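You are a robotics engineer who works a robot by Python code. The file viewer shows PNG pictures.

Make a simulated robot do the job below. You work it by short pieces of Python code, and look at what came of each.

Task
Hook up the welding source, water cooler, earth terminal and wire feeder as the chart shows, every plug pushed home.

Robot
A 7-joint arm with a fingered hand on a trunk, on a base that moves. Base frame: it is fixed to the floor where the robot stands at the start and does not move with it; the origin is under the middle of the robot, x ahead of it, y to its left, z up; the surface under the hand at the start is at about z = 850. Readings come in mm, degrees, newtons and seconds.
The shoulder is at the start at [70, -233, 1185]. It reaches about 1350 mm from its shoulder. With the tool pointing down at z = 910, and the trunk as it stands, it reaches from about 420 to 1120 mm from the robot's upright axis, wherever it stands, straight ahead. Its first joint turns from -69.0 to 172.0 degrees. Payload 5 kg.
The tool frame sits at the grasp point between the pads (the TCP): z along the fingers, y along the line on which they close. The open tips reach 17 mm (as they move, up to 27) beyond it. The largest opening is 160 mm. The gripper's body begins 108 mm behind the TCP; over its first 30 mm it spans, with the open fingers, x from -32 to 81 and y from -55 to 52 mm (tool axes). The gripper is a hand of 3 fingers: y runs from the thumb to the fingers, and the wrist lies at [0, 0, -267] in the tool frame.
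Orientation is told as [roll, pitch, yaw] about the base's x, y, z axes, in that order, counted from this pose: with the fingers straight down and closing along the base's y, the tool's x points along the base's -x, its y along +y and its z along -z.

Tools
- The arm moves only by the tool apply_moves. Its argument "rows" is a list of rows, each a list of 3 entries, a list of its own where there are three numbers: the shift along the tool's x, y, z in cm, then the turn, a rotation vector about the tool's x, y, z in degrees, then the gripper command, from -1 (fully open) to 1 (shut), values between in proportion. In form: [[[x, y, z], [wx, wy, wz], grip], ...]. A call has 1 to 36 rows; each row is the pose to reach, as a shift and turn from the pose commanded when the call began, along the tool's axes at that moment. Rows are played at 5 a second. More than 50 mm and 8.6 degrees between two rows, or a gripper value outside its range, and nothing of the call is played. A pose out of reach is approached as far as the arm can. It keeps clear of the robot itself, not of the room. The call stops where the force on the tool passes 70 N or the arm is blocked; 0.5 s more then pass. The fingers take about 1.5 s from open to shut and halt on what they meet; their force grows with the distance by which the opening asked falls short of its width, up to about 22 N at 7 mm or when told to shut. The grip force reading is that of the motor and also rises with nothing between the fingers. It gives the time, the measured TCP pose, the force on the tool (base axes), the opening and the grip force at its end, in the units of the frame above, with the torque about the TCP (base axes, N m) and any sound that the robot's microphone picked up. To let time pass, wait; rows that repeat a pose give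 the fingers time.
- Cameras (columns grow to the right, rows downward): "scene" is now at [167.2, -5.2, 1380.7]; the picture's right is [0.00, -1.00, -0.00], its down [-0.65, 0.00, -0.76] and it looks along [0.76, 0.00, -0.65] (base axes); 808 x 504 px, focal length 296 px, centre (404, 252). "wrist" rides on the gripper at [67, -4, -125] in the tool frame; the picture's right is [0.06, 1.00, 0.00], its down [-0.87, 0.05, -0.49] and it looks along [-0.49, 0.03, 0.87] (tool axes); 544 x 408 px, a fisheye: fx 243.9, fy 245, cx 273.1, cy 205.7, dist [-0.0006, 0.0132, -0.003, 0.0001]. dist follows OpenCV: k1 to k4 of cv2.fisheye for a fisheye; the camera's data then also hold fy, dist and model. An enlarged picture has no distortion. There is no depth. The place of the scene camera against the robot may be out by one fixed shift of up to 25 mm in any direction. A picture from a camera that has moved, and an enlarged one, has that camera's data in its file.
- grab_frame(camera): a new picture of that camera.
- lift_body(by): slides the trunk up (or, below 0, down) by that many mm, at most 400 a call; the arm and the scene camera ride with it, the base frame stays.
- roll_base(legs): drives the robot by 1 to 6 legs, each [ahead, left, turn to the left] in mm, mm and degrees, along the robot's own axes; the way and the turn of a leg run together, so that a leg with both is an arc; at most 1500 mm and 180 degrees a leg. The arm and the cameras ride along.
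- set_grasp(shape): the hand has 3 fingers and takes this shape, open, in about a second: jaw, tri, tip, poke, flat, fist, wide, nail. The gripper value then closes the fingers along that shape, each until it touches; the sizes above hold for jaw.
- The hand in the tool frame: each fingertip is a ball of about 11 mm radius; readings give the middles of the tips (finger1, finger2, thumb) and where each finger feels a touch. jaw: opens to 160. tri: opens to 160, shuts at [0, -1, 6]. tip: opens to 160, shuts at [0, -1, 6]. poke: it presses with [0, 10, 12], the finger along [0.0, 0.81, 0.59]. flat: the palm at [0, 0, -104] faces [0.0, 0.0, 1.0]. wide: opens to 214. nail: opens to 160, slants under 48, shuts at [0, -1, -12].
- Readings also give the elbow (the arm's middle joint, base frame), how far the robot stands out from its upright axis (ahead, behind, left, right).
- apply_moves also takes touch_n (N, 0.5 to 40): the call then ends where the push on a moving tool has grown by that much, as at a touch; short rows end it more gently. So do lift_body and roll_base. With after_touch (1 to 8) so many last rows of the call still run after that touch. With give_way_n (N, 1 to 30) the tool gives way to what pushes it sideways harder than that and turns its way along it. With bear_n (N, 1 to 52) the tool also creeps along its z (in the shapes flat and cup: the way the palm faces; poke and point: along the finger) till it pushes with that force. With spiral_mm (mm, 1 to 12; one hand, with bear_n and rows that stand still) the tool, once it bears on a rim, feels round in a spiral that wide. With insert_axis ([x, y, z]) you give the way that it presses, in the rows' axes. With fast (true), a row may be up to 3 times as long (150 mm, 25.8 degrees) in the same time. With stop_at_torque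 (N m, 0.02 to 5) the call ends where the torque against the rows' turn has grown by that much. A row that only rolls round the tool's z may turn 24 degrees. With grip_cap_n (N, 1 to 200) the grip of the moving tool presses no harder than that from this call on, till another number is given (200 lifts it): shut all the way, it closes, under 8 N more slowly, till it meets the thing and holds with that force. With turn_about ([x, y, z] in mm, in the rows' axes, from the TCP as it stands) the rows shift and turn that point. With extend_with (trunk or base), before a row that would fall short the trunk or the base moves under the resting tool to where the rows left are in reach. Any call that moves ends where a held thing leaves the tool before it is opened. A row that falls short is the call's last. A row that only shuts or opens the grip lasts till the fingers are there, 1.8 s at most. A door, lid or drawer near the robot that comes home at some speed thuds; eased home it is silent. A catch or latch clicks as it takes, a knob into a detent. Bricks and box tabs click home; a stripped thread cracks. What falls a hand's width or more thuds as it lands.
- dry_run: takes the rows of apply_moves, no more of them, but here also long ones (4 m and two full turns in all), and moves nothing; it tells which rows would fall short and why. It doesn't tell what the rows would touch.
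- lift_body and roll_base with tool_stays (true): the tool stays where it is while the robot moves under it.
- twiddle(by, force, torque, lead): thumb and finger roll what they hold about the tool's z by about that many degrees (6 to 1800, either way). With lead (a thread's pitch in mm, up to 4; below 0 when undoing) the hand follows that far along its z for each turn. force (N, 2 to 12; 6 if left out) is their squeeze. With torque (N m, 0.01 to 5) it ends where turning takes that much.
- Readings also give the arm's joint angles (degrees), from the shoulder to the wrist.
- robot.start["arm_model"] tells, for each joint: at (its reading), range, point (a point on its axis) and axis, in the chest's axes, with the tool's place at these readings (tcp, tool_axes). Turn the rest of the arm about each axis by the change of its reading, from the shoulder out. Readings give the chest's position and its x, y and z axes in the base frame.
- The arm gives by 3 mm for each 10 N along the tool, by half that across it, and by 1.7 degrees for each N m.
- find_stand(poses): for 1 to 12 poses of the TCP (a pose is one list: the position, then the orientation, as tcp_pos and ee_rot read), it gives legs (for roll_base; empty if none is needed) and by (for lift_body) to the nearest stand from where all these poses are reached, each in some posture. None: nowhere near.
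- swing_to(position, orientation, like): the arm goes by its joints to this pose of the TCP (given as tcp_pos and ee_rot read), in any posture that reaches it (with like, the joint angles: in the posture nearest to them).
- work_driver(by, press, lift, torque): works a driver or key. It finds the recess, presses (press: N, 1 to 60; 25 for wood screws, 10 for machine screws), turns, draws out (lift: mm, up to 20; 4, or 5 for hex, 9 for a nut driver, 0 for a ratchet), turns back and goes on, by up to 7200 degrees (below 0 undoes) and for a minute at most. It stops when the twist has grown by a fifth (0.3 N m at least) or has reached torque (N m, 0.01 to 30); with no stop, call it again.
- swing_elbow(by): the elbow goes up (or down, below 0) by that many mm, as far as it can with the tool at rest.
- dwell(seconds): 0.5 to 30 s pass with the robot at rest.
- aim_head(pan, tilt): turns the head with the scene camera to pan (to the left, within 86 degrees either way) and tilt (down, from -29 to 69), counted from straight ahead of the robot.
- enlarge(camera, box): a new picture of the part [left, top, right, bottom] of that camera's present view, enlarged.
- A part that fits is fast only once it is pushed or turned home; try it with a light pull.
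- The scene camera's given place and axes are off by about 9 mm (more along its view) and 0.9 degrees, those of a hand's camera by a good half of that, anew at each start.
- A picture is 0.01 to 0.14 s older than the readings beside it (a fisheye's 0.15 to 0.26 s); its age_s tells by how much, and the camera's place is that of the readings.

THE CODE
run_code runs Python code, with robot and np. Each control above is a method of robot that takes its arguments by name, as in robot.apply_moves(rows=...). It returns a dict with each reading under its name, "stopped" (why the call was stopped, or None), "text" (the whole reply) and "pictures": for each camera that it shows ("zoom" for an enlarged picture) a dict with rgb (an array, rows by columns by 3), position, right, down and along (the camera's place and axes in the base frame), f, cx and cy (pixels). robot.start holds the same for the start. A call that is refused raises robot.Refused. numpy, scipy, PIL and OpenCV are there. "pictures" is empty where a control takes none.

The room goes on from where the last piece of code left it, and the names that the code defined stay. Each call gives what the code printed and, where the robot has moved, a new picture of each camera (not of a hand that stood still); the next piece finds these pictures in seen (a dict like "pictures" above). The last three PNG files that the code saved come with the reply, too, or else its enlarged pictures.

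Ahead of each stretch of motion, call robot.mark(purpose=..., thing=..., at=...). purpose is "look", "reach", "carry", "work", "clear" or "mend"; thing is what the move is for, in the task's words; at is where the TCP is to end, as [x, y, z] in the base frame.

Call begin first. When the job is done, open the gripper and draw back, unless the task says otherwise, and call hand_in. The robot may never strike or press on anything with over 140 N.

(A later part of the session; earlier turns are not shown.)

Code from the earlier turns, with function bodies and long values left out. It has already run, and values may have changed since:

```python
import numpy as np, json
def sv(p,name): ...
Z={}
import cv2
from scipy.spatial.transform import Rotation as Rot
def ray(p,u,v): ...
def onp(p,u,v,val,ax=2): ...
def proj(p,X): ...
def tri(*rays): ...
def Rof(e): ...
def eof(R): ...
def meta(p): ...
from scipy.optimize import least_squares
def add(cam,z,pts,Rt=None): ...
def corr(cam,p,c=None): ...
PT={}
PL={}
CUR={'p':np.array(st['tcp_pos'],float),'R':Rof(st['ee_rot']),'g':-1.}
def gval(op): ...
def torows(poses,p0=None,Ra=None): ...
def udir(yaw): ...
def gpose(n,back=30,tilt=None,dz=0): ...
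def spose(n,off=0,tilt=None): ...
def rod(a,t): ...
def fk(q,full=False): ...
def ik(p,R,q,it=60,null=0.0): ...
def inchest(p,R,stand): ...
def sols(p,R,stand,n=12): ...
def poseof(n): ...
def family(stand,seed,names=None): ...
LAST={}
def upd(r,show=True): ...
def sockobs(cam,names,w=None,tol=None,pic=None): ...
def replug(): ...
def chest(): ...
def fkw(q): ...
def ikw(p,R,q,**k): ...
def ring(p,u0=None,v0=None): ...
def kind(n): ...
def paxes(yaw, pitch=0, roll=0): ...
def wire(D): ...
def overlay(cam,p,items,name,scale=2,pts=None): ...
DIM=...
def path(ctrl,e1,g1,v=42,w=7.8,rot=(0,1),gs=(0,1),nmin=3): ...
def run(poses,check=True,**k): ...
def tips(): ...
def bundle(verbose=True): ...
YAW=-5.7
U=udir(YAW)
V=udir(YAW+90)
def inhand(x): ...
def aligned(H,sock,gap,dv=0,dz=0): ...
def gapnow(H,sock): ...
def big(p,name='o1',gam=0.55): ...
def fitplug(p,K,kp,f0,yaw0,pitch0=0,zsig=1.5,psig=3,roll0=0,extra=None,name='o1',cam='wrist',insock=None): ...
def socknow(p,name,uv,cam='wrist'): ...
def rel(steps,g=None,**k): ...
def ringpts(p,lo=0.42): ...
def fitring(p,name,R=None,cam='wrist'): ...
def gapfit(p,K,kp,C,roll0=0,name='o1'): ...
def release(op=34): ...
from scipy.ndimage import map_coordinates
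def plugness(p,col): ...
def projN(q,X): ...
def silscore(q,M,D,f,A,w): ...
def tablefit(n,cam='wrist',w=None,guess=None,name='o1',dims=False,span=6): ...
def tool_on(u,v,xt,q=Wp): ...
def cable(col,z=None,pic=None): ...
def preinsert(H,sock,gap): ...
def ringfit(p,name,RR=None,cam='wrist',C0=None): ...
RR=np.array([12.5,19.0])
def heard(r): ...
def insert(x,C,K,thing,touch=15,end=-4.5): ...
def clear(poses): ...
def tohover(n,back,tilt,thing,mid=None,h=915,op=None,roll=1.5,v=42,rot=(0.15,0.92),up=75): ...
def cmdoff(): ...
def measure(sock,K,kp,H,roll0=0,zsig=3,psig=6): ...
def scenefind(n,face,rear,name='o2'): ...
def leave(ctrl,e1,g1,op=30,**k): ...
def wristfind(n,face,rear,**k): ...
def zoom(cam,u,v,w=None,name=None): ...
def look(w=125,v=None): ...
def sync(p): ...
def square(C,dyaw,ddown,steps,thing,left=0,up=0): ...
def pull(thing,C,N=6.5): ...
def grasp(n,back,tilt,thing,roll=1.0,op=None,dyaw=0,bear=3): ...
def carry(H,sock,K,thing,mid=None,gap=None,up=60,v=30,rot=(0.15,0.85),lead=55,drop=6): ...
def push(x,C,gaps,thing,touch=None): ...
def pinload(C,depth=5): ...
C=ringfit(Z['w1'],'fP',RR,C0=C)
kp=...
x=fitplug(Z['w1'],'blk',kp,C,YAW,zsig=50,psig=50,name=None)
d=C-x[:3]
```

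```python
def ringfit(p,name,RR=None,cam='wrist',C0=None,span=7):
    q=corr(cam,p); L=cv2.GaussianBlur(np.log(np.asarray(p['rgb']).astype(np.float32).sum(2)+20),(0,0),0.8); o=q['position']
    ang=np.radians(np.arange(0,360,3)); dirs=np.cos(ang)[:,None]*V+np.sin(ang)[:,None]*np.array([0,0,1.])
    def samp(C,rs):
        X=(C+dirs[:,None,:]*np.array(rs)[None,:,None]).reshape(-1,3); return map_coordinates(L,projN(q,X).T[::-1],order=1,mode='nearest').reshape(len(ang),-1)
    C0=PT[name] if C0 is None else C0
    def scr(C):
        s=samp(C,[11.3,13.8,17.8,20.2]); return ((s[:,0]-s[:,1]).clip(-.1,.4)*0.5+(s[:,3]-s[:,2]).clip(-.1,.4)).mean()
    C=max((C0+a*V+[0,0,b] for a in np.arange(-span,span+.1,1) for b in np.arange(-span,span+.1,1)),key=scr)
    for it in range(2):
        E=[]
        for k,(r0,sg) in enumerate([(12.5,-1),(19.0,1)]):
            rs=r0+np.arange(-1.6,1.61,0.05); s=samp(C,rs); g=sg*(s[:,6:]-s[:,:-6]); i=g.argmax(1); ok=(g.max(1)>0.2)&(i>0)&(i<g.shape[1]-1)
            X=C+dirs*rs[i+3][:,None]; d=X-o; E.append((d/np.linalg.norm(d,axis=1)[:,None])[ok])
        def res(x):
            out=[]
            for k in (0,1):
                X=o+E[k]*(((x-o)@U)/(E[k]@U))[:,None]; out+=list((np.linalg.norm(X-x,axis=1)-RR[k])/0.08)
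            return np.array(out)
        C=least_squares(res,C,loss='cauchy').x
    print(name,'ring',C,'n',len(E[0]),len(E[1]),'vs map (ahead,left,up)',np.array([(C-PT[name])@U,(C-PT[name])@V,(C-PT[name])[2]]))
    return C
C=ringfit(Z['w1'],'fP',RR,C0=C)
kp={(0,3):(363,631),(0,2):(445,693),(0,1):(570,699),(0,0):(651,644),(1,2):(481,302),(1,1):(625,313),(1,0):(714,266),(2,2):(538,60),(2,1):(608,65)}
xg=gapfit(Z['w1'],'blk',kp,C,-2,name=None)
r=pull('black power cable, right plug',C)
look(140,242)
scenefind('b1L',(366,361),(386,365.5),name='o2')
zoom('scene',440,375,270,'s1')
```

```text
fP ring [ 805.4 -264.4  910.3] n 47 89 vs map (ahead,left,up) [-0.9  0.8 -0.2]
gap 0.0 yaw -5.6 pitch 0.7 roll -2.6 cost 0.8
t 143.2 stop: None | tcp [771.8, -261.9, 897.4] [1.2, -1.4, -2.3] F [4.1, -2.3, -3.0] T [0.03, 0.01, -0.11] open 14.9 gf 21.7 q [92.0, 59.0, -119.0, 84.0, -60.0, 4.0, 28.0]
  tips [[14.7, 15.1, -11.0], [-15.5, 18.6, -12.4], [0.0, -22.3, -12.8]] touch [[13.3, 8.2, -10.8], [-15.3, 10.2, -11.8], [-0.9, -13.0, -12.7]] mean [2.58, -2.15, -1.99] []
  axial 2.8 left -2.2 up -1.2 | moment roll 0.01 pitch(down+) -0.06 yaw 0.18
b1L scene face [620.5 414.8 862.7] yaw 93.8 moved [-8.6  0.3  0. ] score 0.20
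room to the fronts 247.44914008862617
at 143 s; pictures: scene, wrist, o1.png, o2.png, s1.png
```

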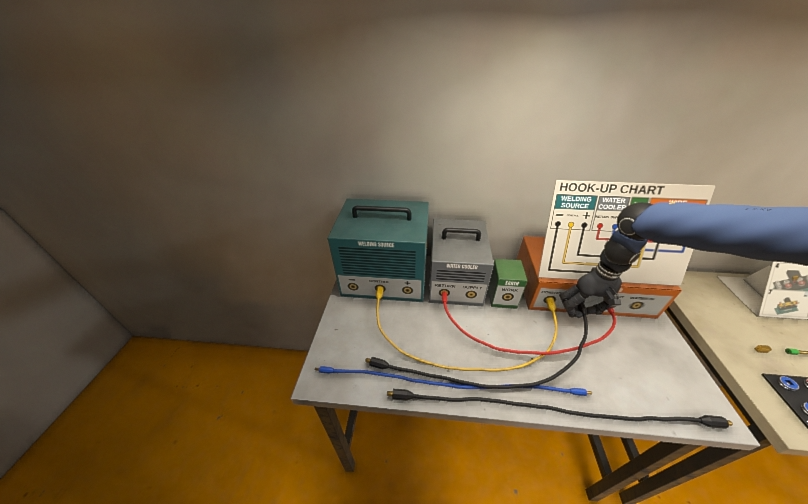

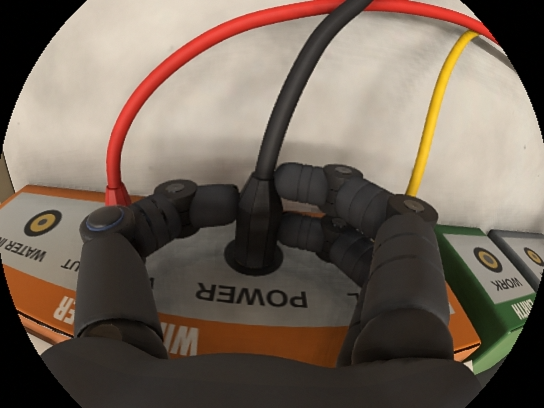

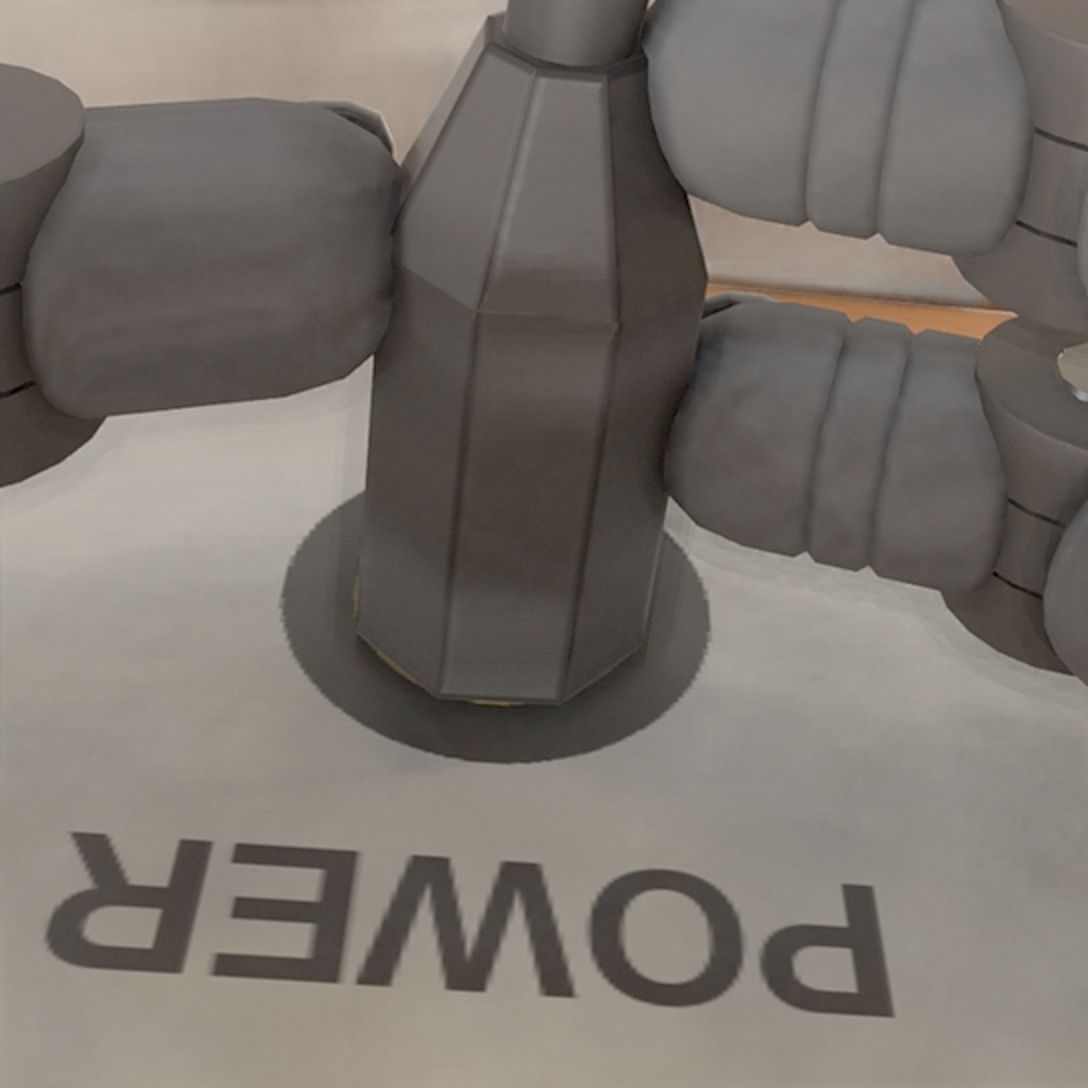

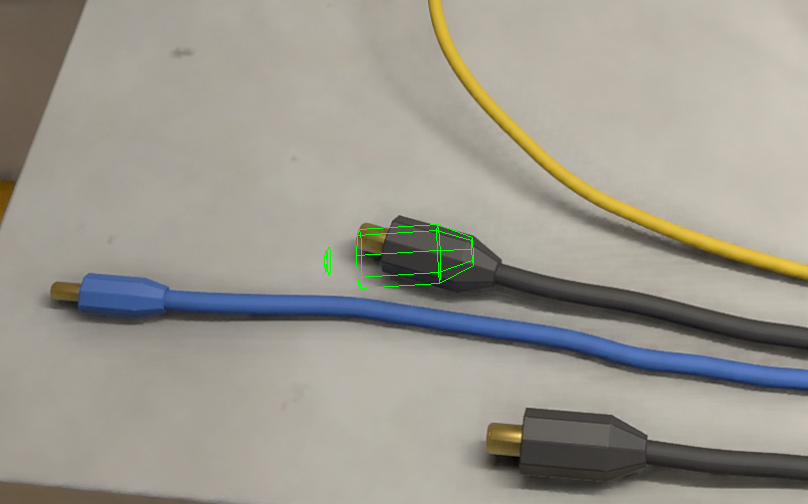

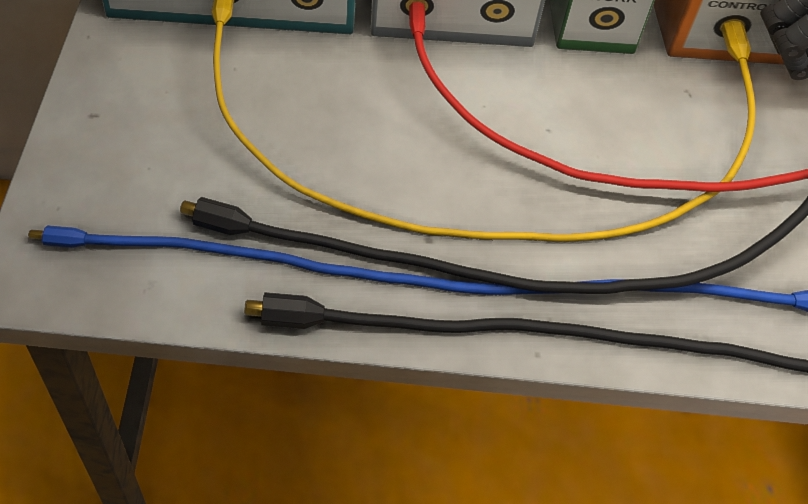

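```python
q=corr('scene',Z['last']); a=onp(q,390,240,862.7); b=onp(q,498,272,862.7)
tablefit('b1L','scene',guess=(a,np.degrees(np.arctan2(*(a-b)[[1,0]]))),span=4,name='o2')
r=tohover('b1L',33,6,'black power cable, left plug',roll=1,h=897,up=90,op=39,mid=[np.array([660,-200,1020.]),np.array([620,330,1000.])])
if r: tablefit('b1L',w=135)
```

```text
b1L scene face [628.5 400.4 862.7] yaw 73.5 moved [-1.7 -0.2  0. ] score 0.38
24 clear 56.5 z [896, 896, 896, 904, 927, 953, 969, 979, 986, 990, 994, 996, 997, 998, 997, 996, 994, 991, 986, 977, 962, 932, 905, 896]
t 148.4 stop: None | tcp [618.8, 369.1, 898.2] [1.2, -5.9, 73.5] F [0.1, -0.4, -0.7] T [0.02, 0.01, 0.0] open 39.1 gf 0.1 q [87.0, 18.0, -115.0, 108.0, -60.0, -11.0, 14.0]
b1L wrist face [627.1 397.6 862.7] yaw 73.2 moved [-1.3 -2.8  0. ] score 0.62
at 148 s; pictures: scene, wrist, o2.png, o1.png
```

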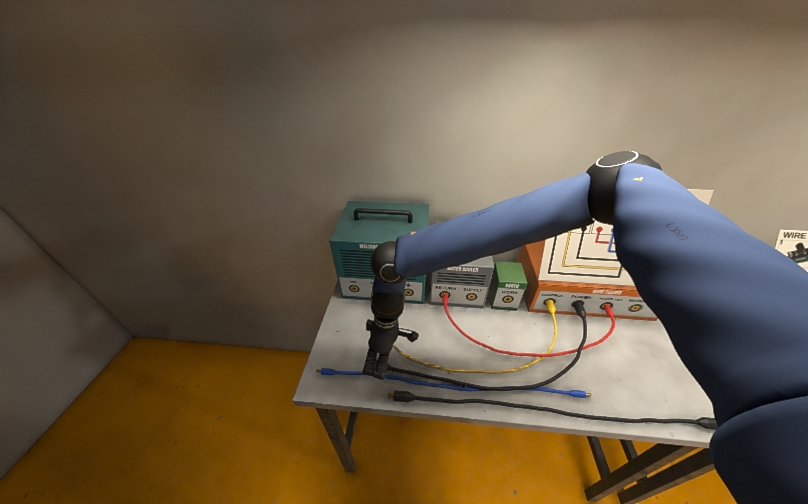

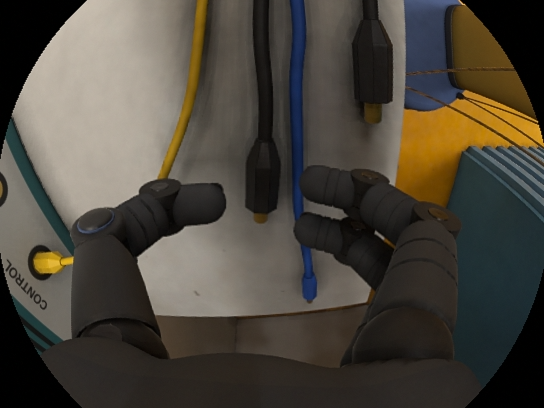

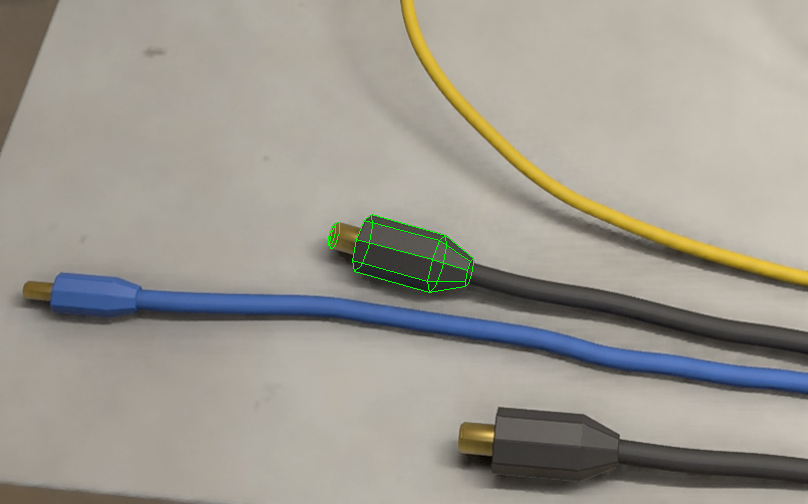

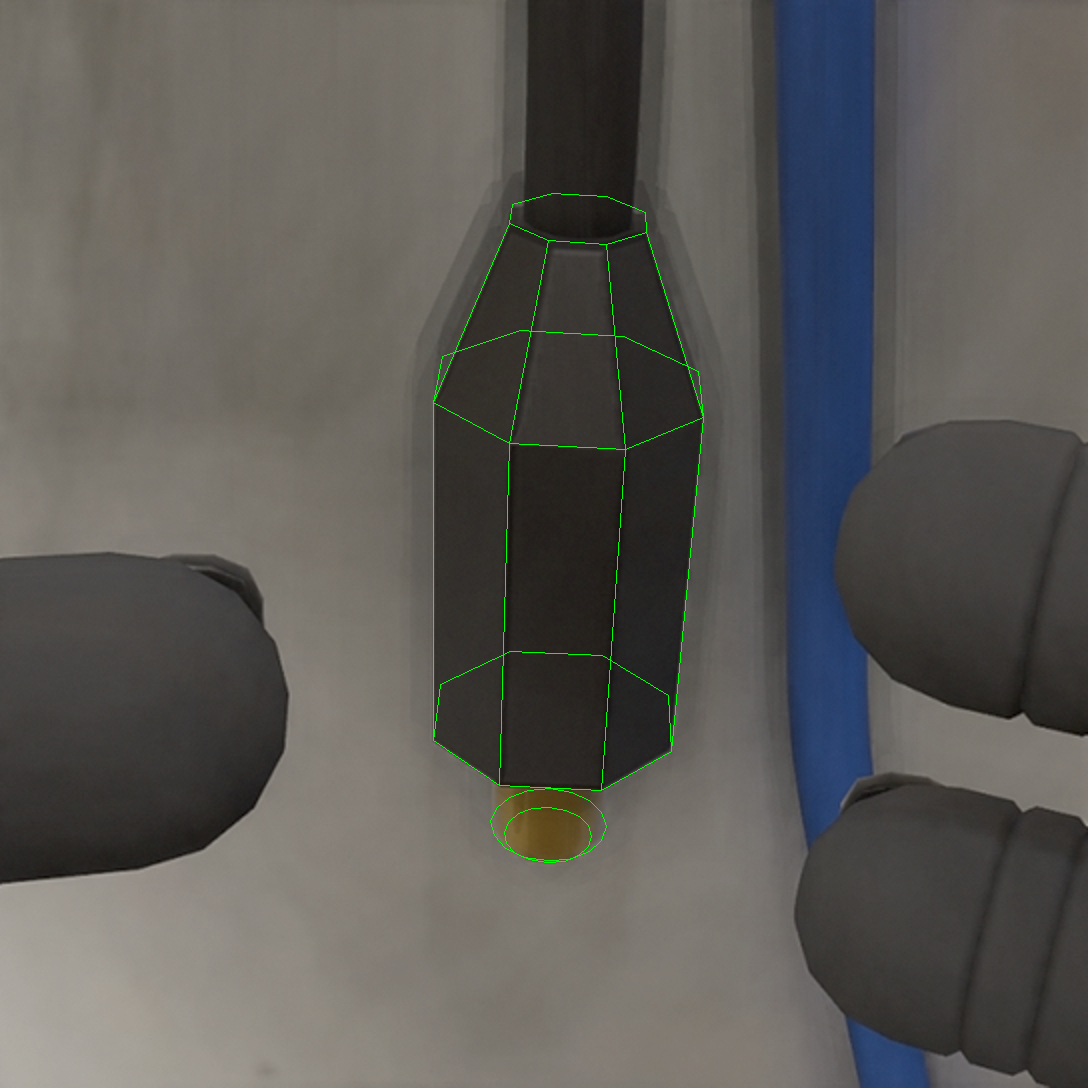

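```python
sync(Z['last']); f,yaw=PL['b1L']; side=udir(yaw+90)
Wq=corr('wrist',robot.grab_frame(camera='wrist')['pictures']['wrist'])
print('yellow',[(round((onp(Wq,u,v,862)-f)@udir(yaw)),round((onp(Wq,u,v,862)-f)@side)) for u,v in [(165,172),(180,130),(194,80)]])
print('blue',[(round((onp(Wq,u,v,855)-f)@udir(yaw)),round((onp(Wq,u,v,855)-f)@side)) for u,v in [(298,200),(298,170),(297,130)]])
p1=f-33*udir(yaw); p1[2]=860
P=path([p1+[0,0,12],p1],[1,-1,yaw],gval(32),v=16,rot=(0,0.7),gs=(0,0.5)); R1=P[-1][1]; g=P[-1][2]
P+=[(p1-k*side,R1,g) for k in (4,11,18,23.5)]+[(p1-22*side-[0,0,3],Rof([1,-3.5,yaw]),g),(p1-20*side-[0,0,7.5],Rof([1,-6,yaw]),g),(p1-20*side-[0,0,8],Rof([1,-6,yaw]),g)]
robot.mark(purpose='reach',thing='black power cable, left plug',at=P[-1][0].tolist())
r=run(P); print(r['fingertips'],r.get('touch'))
tablefit('b1L',w=140,guess=(f-19*side,yaw),span=5); sync(Z['last']); f,yaw=PL['b1L']
print('face ahead',(f-CUR['p'])@udir(yaw),'side',(f-25*udir(yaw)-CUR['p'])@udir(yaw+90))
```

```text
picture pose minus reading [ 0.3 -2.   0.1] [-0. -0.  0.]
yellow [(-26, -76), (-60, -60), (-94, -48)]
blue [(-1, 30), (-28, 27), (-60, 22)]
t 151.0 stop: None | tcp [635.7, 361.9, 853.2] [1.1, -6.1, 72.8] F [-0.2, 1.1, 1.0] T [-0.06, 0.02, 0.02] open 32.0 gf 0.0 q [84.0, 18.0, -117.0, 104.0, -57.0, -12.0, 10.0]
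[[14.4, 25.9, -11.3], [-14.9, 25.9, -12.1], [-0.1, -27.4, -13.1]] None
b1L wrist face [641.8 393.8 862.7] yaw 70.5 moved [-3.5  1.7  0. ] score 0.58
  picture pose minus reading [ 0.9  1.1 -0. ] [-0.1  0.1  0.2]
face ahead 30.793721543065093 side 5.3208747670102605
at 151 s; pictures: scene, wrist, o1.png
```

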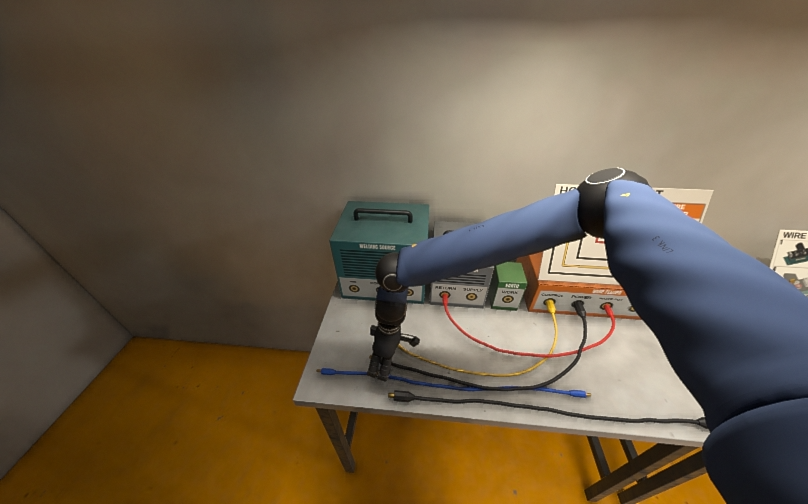

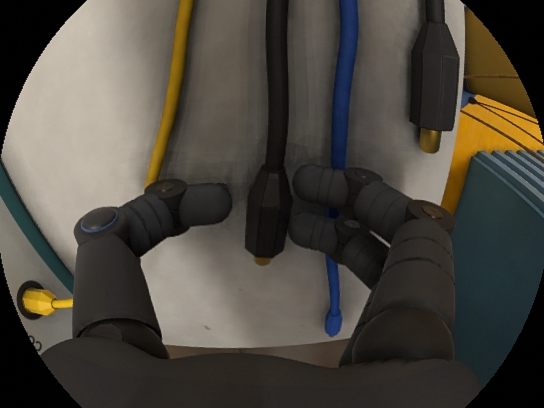

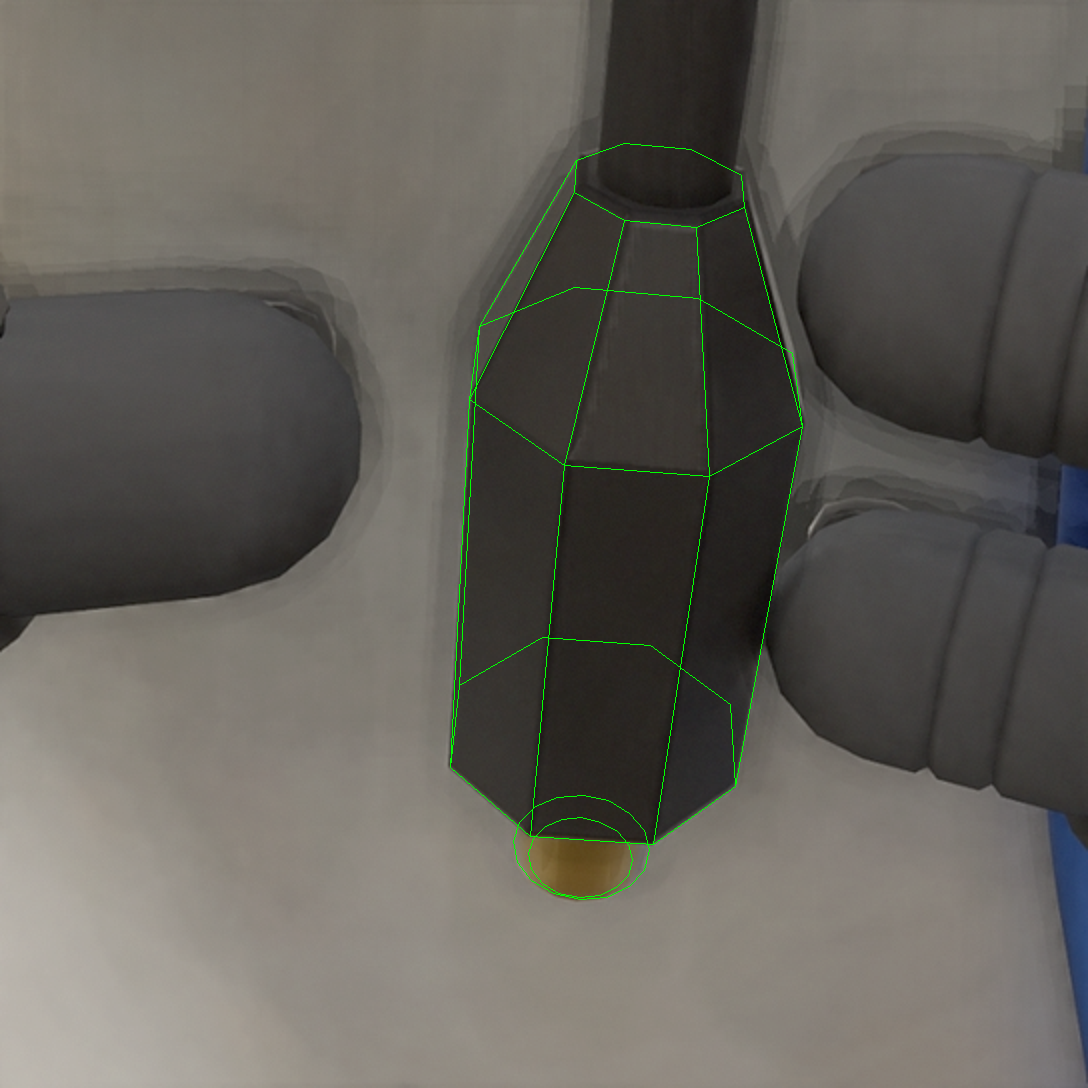

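```python
pt=CUR['p']-1.5*udir(yaw)+1.5*udir(yaw+90); Rt=Rof([1,-9,71.5]); g=CUR['g']
r=upd(robot.apply_moves(rows=torows([(pt,Rt,g)]*3+[(pt,Rt,1.0)]*4),bear_n=2.5)); CUR['g']=1.0
print('  tips',r['fingertips'],'touch',r.get('touch')); look(140,222); sync(Z['w1'])
```

```text
t 153.3 stop: None | tcp [634.3, 360.6, 854.2] [1.0, -9.2, 71.6] F [-1.7, 0.6, 2.6] T [-0.02, 0.08, -0.04] open 19.6 gf 22.1 q [83.0, 20.0, -116.0, 106.0, -55.0, -14.0, 10.0]
  tips [[15.3, 17.8, -12.3], [-15.1, 21.5, -13.1], [0.1, -20.6, -14.7]] touch [[12.4, 10.3, -11.8], [-14.3, 13.1, -10.7], [-0.6, -11.6, -11.0]]
  picture pose minus reading [ 0.9  0.3 -0.9] [-0.   0.1  0.1]
at 153 s; pictures: scene, wrist, o1.png
```

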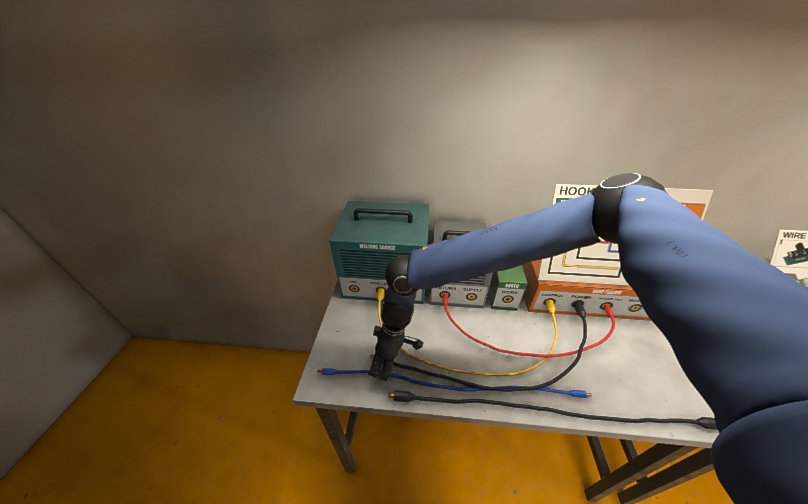

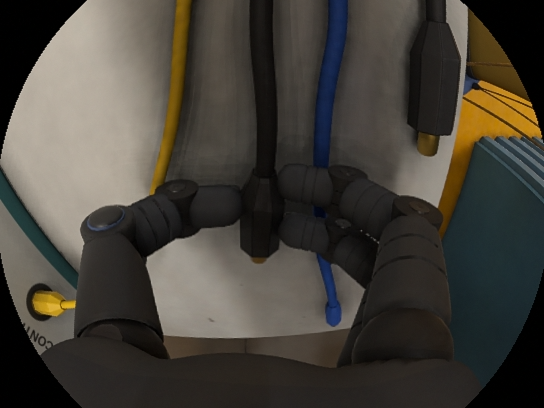

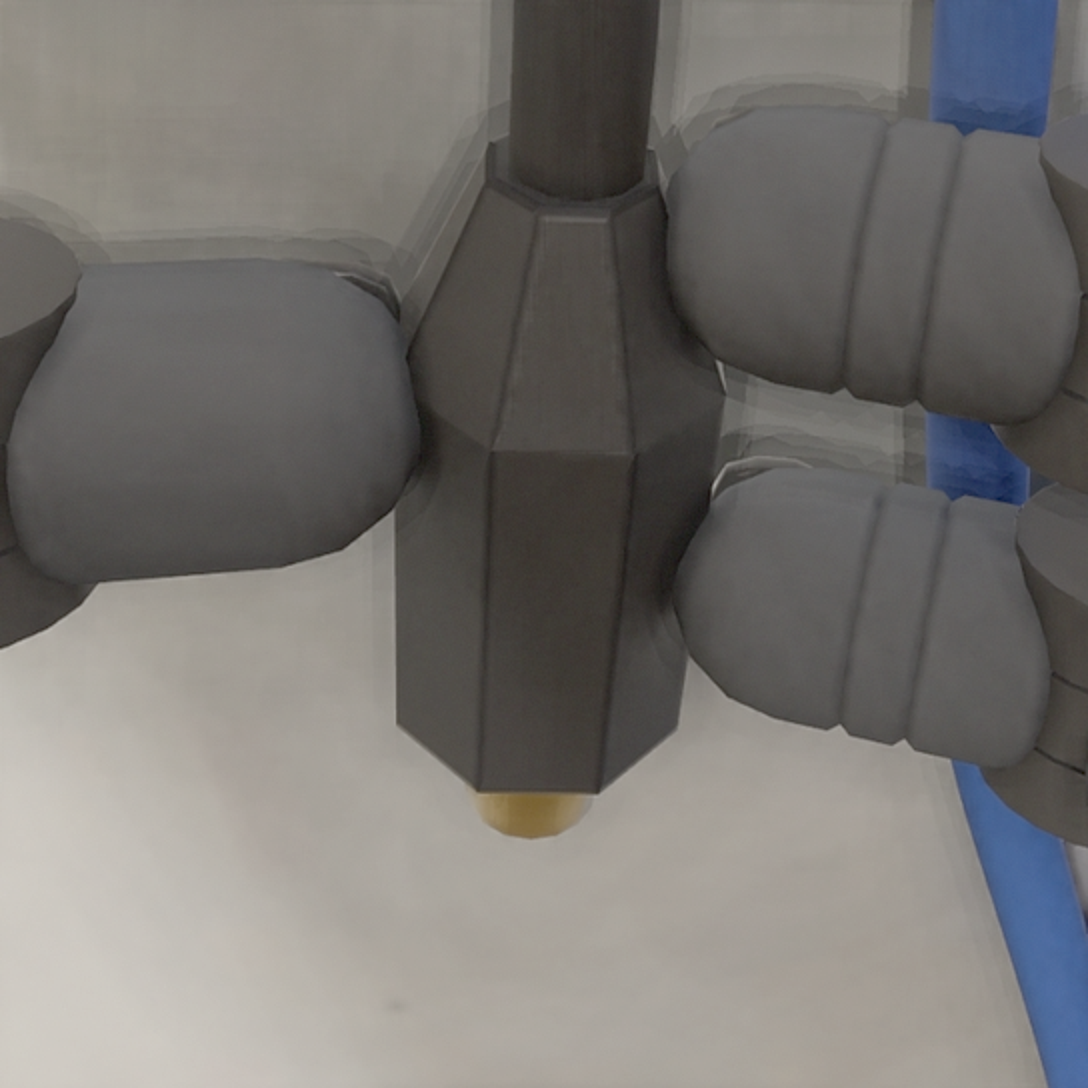

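```python
kp={(0,3):(397,724),(0,2):(479,793),(0,1):(599,794),(0,0):(679,726),(1,2):(494,450),(1,1):(635,455),(1,0):(724,397),(2,2):(539,210),(2,1):(610,213),'tip':(532,839)}
f0=PL['b1L'][0].copy()
x=fitplug(Z['w1'],'blk',kp,f0,PL['b1L'][1],zsig=50,psig=50,name=None); print(inhand(x)[0])
A=paxes(*x[3:]); print('tips in the plug frame',(tips()-x[:3])@paxes(x[3],x[4],0))
H=inhand(x); print(H[0],H[1]*57.3,tips())
```

```text
fit face [644.6 392.  862. ] yaw,pitch,roll [70.6 -0.4 -2.6] cost 1.4
[-33.5   0.9  -3.5]
tips in the plug frame [[-49.9  15.8   0.9]
 [-20.1  20.1   6.8]
 [-34.5 -22.3   5.2]]
[-33.5   0.9  -3.5] [-56.5  -1.2   9.5] [[613.1 350.2 863.3]
 [619.  379.7 868.9]
 [654.2 352.1 867.4]]
at 153 s; pictures: none, as the robot has not moved
```

```python
PT['sP']=np.array([861.0,292.3,910.5])
r=carry(H,'sP','blk','black power cable, left plug to source plus',mid=[np.array([660,310,985.]),np.array([740,295,965.])],up=80,drop=25,lead=45,rot=(0.12,0.85),gap=24)
```

```text
15 clear 28.9 ee [ 1.  -9.1 -4.7] path [[635, 361, 860], [642, 352, 905], [658, 337, 935], [681, 323, 950], [709, 311, 951], [740, 303, 941], [781, 298, 912], [805, 296, 902]]
t 156.7 stop: None | tcp [803.6, 297.2, 901.5] [1.2, -9.1, -4.2] F [-0.1, -0.8, -1.3] T [-0.01, -0.02, 0.27] open 16.5 gf 21.3 q [84.0, 21.0, -108.0, 91.0, -66.0, -14.0, 74.0]
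  tips [[15.5, 15.8, -10.7], [-15.3, 20.4, -12.2], [0.1, -20.6, -14.7]] touch [[12.4, 8.8, -10.0], [-15.1, 13.7, -9.9], [-0.1, -11.7, -13.1]] []
  picture pose minus reading [-1.6 -0.4  0. ] [-0.2 -0.  -0. ]
at 157 s; pictures: scene, wrist, o1.png
```

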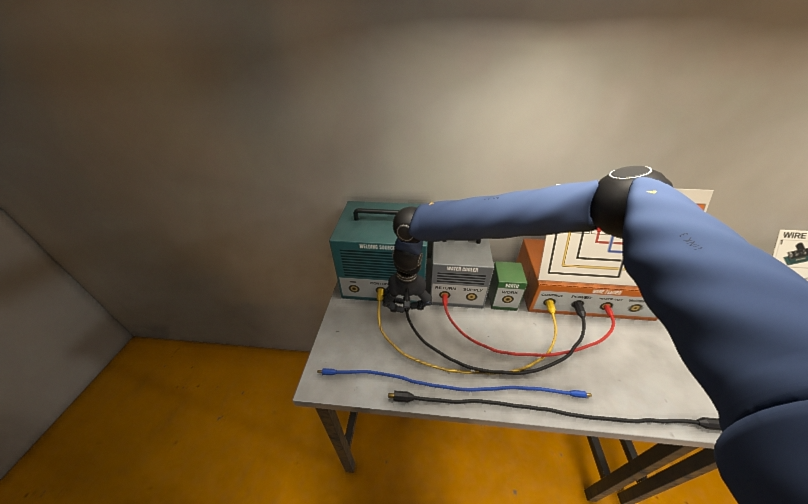

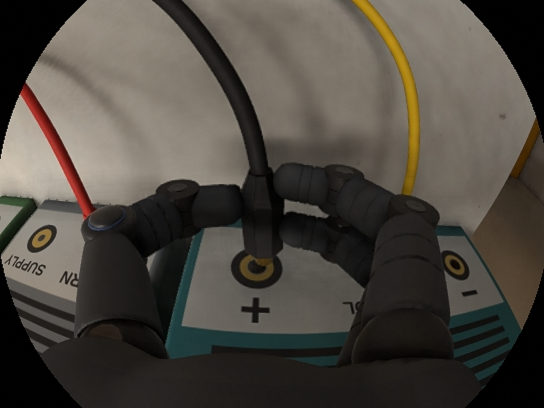

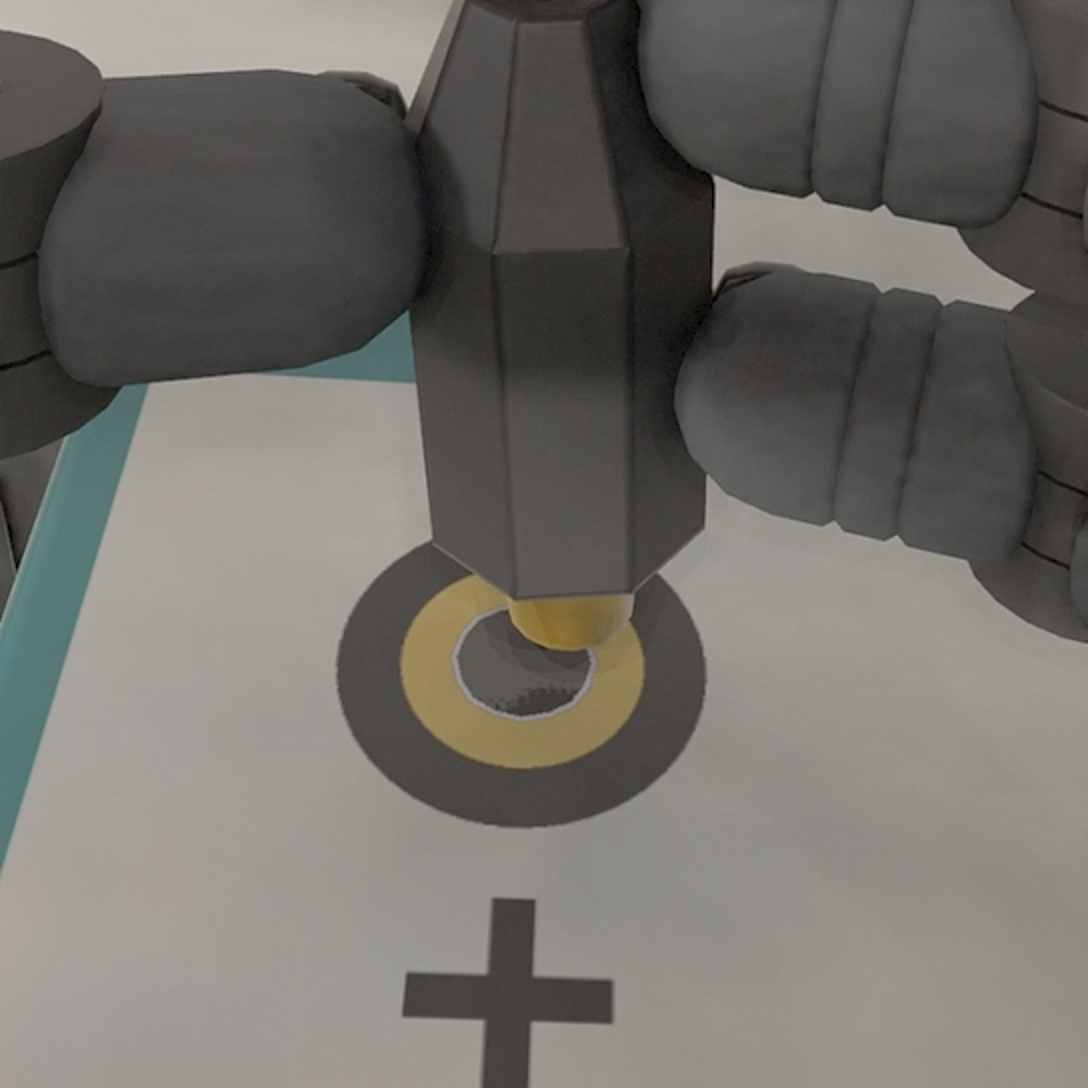

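```python
kp={(0,3):(432,541),(0,2):(517,599),(0,1):(633,594),(0,0):(705,526),(1,2):(493,254),(1,1):(629,247),(1,0):(715,180),(2,2):(517,19),(2,1):(586,17),'tip':(571,651)}
x,C=measure('sP','blk',kp,H); H=inhand(x)
M0=np.array(LAST['wrist_torque']); F0=np.array([0,-0.6,-1.0])
print('tips in the plug frame',(tips()-x[:3])@paxes(x[3],x[4],0))
```

```text
sP ring [861.1 292.2 910.2] n 93 94 vs map (ahead,left,up) [ 0.1 -0.1 -0.3]
fit face [834.5 297.7 911.2] yaw,pitch,roll [-0.4  1.9 -4.4] cost 2.5
in hand [-33.4   3.4  -4.3] [-56.7   3.7   7.2] was [-33.5   0.9  -3.5] [-56.5  -1.2   9.5]
tip to socket: ahead 11.1 left -4.3 up -1.5
tips in the plug frame [[-48.5  15.6   0.4]
 [-17.9  18.1   5.8]
 [-36.  -21.8   5.7]]
at 157 s; pictures: o1.png
```

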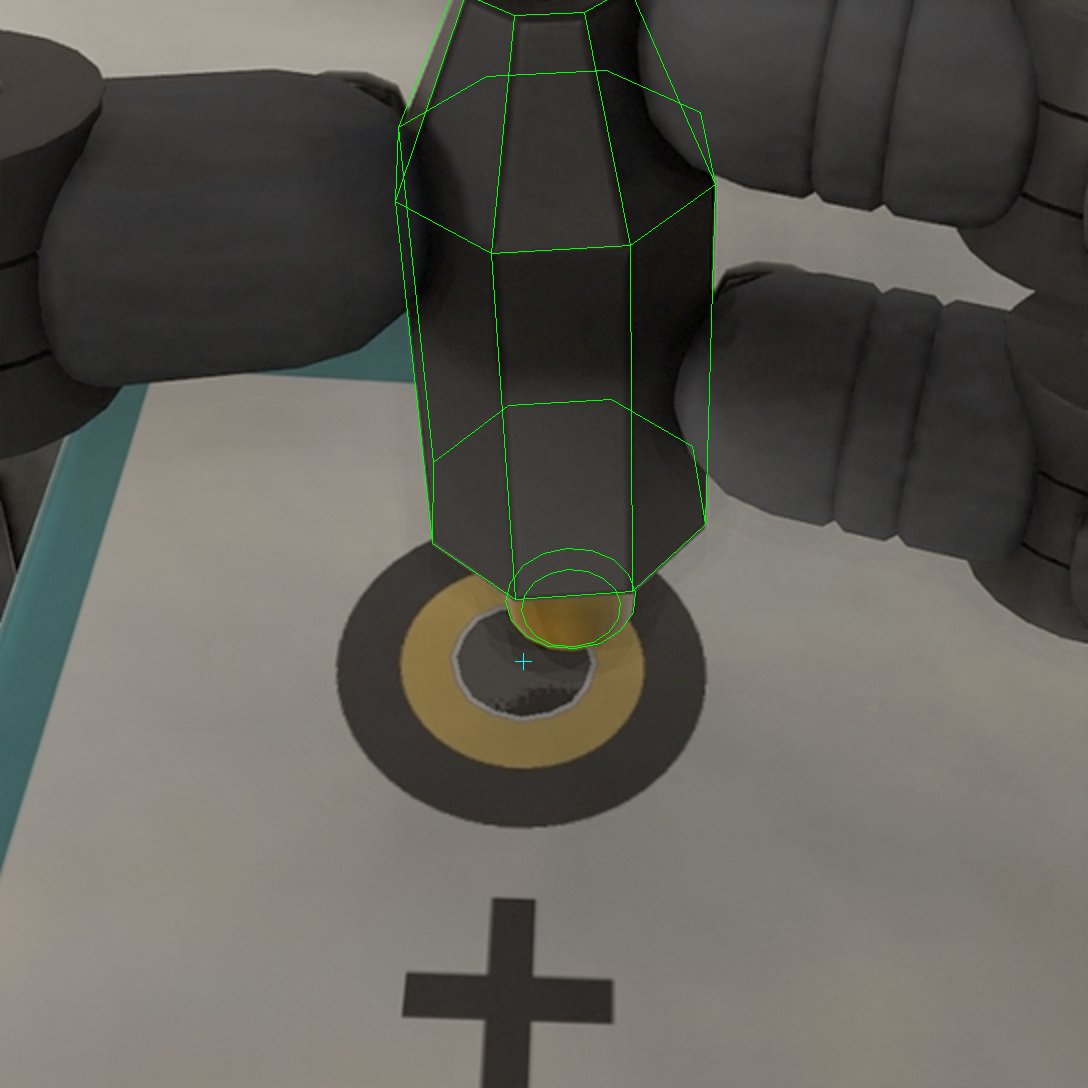

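```python
x[3]+=0.3
r=push(x,C,[24.5,21.5,19.5,19.5],'black power cable, left plug into source plus')
```

```text
t 157.9 stop: None | tcp [809.3, 295.6, 901.4] [1.0, -7.2, -9.8] F [-0.4, -0.2, -1.1] T [-0.04, -0.04, 0.29] open 16.3 gf 21.7 q [84.0, 20.0, -107.0, 88.0, -68.0, -12.0, 78.0]
   [] mean None gap by hand 19.1 tips [[15.5, 15.8, -10.7], [-15.3, 20.4, -12.2], [0.1, -20.6, -14.7]]
  axial -0.4 left 0.4 up -0.1 | moment roll -0.02 pitch(down+) -0.02 yaw -0.00
  picture pose minus reading [-0.  -0.7 -1. ] [-0.2  0.2  0. ]
at 158 s; pictures: scene, wrist, o1.png
```

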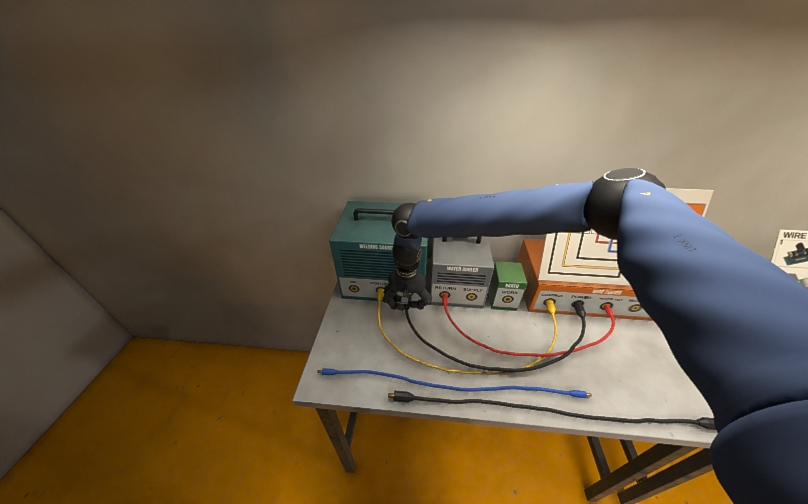

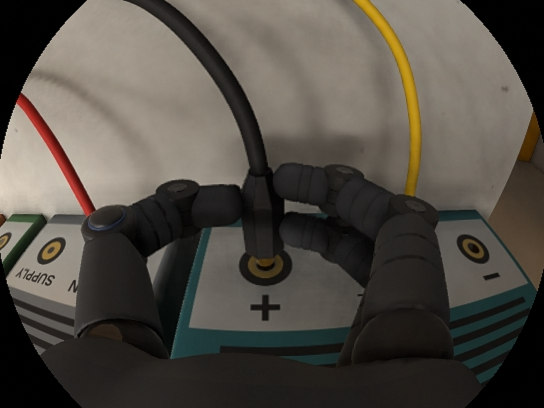

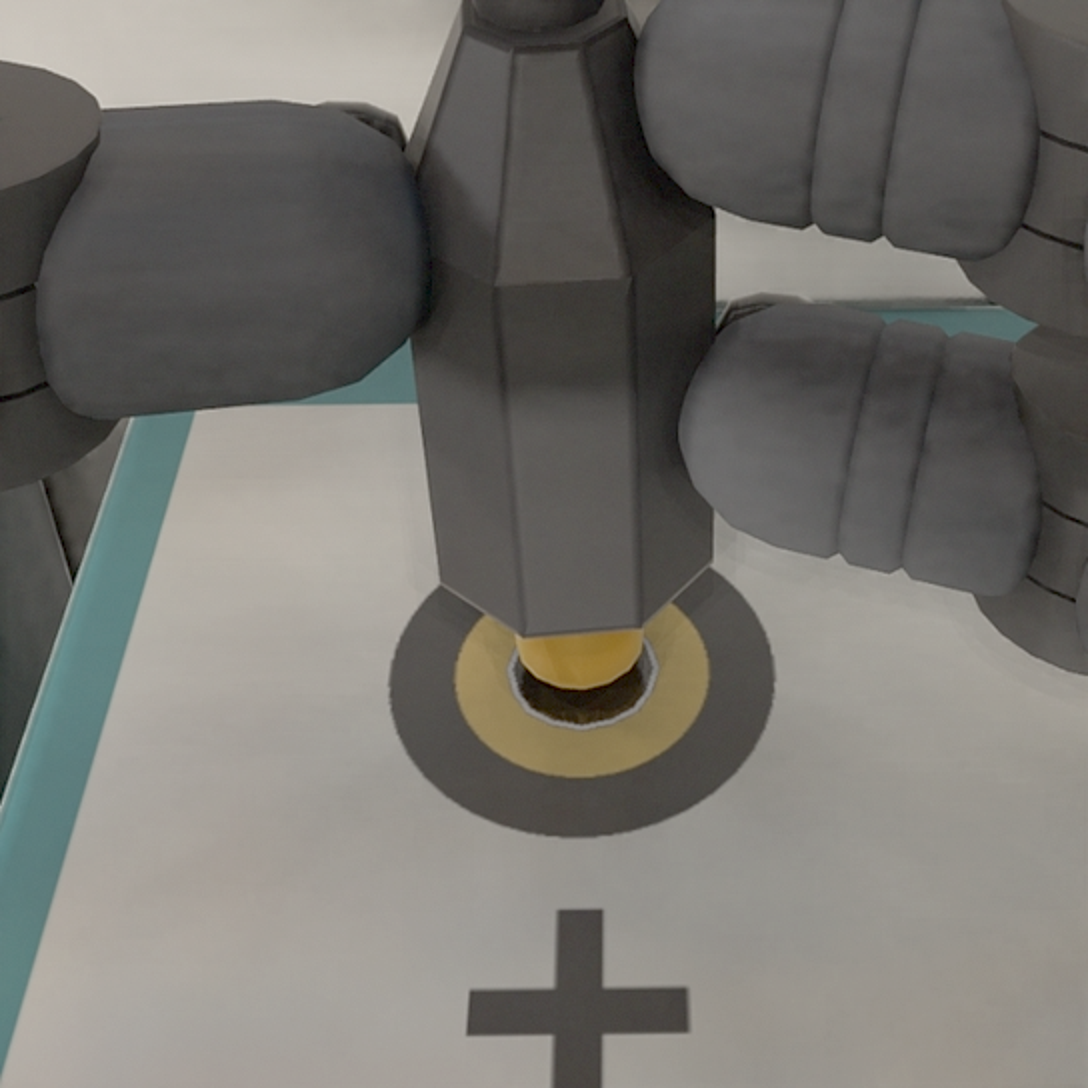

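```python
kp={(0,3):(439,581),(0,2):(524,636),(0,1):(641,629),(0,0):(713,563),(1,2):(496,287),(1,1):(632,279),(1,0):(716,213),(2,2):(513,51),(2,1):(581,47),'tip':(580,689)}
x,C=measure('sP','blk',kp,H); H=inhand(x)
def home(x,C,K,thing,end=-6.5,dip=1.3,touch=30):
    f,a=inhand(x); aw=CUR['R']@a; c=np.cross(aw,U); Rn=Rot.from_rotvec(c/max(np.linalg.norm(c),1e-9)*np.arcsin(np.linalg.norm(c))).as_matrix()@CUR['R']
    g0=(C-x[:3])@U; pin=DIM[K]['pin']
    gaps=list(np.arange(g0-2,end+1,-2.5))+[end]*4; P=[]; tipf=f+a*(pin/2)
    for g in gaps:
        s=np.clip((6-g)/9,0,1); Rk=rod(V,np.radians(dip*s))@Rn
        P.append((C-(g-pin/2)*U+[0,0,0.4*s]-Rk@tipf,Rk,1.0))
    robot.mark(purpose='work',thing=thing,at=(C-Rn@f).tolist())
    r=run(P,touch_n=touch); print('  ',heard(r),'mean',r.get('mean force'),'tips',r['fingertips'])
    pinload(C); look(140,242); sync(Z['w1']); return r
d=C-(x[:3]+16*paxes(*x[3:])[:,0])
if abs(d@V)<1.6 and abs(d[2])<1.8: r=home(x,C,'blk','black power cable, left plug into source plus')
```

```text
sP ring [861.3 291.6 909.8] n 87 89 vs map (ahead,left,up) [ 0.4 -0.6 -0.7]
fit face [843.  293.2 908.7] yaw,pitch,roll [-5.2  0.7 -4.6] cost 1.6
in hand [-34.2   4.   -4.1] [-56.8   4.5   6.3] was [-33.4   3.4  -4.3] [-56.7   3.7   7.2]
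tip to socket: ahead 2.5 left 0.1 up 0.9
t 160.7 stop: None | tcp [829.1, 294.6, 903.2] [0.7, -5.6, -10.0] F [-21.3, -1.0, 0.8] T [-0.01, -0.34, 0.19] open 16.8 gf 21.7 q [84.0, 19.0, -107.0, 84.0, -69.0, -9.0, 75.0]
   ['heard: snap'] mean [-21.64, -0.87, -0.1] tips [[15.5, 15.8, -10.7], [-15.3, 20.4, -12.2], [0.1, -20.6, -14.7]]
  axial -21.5 left -2.4 up 0.9 | moment roll 0.02 pitch(down+) -0.14 yaw 0.01
  picture pose minus reading [-0.8 -1.  -1.3] [-0.1  0.1 -0.1]
at 161 s; pictures: scene, wrist, o1.png
```

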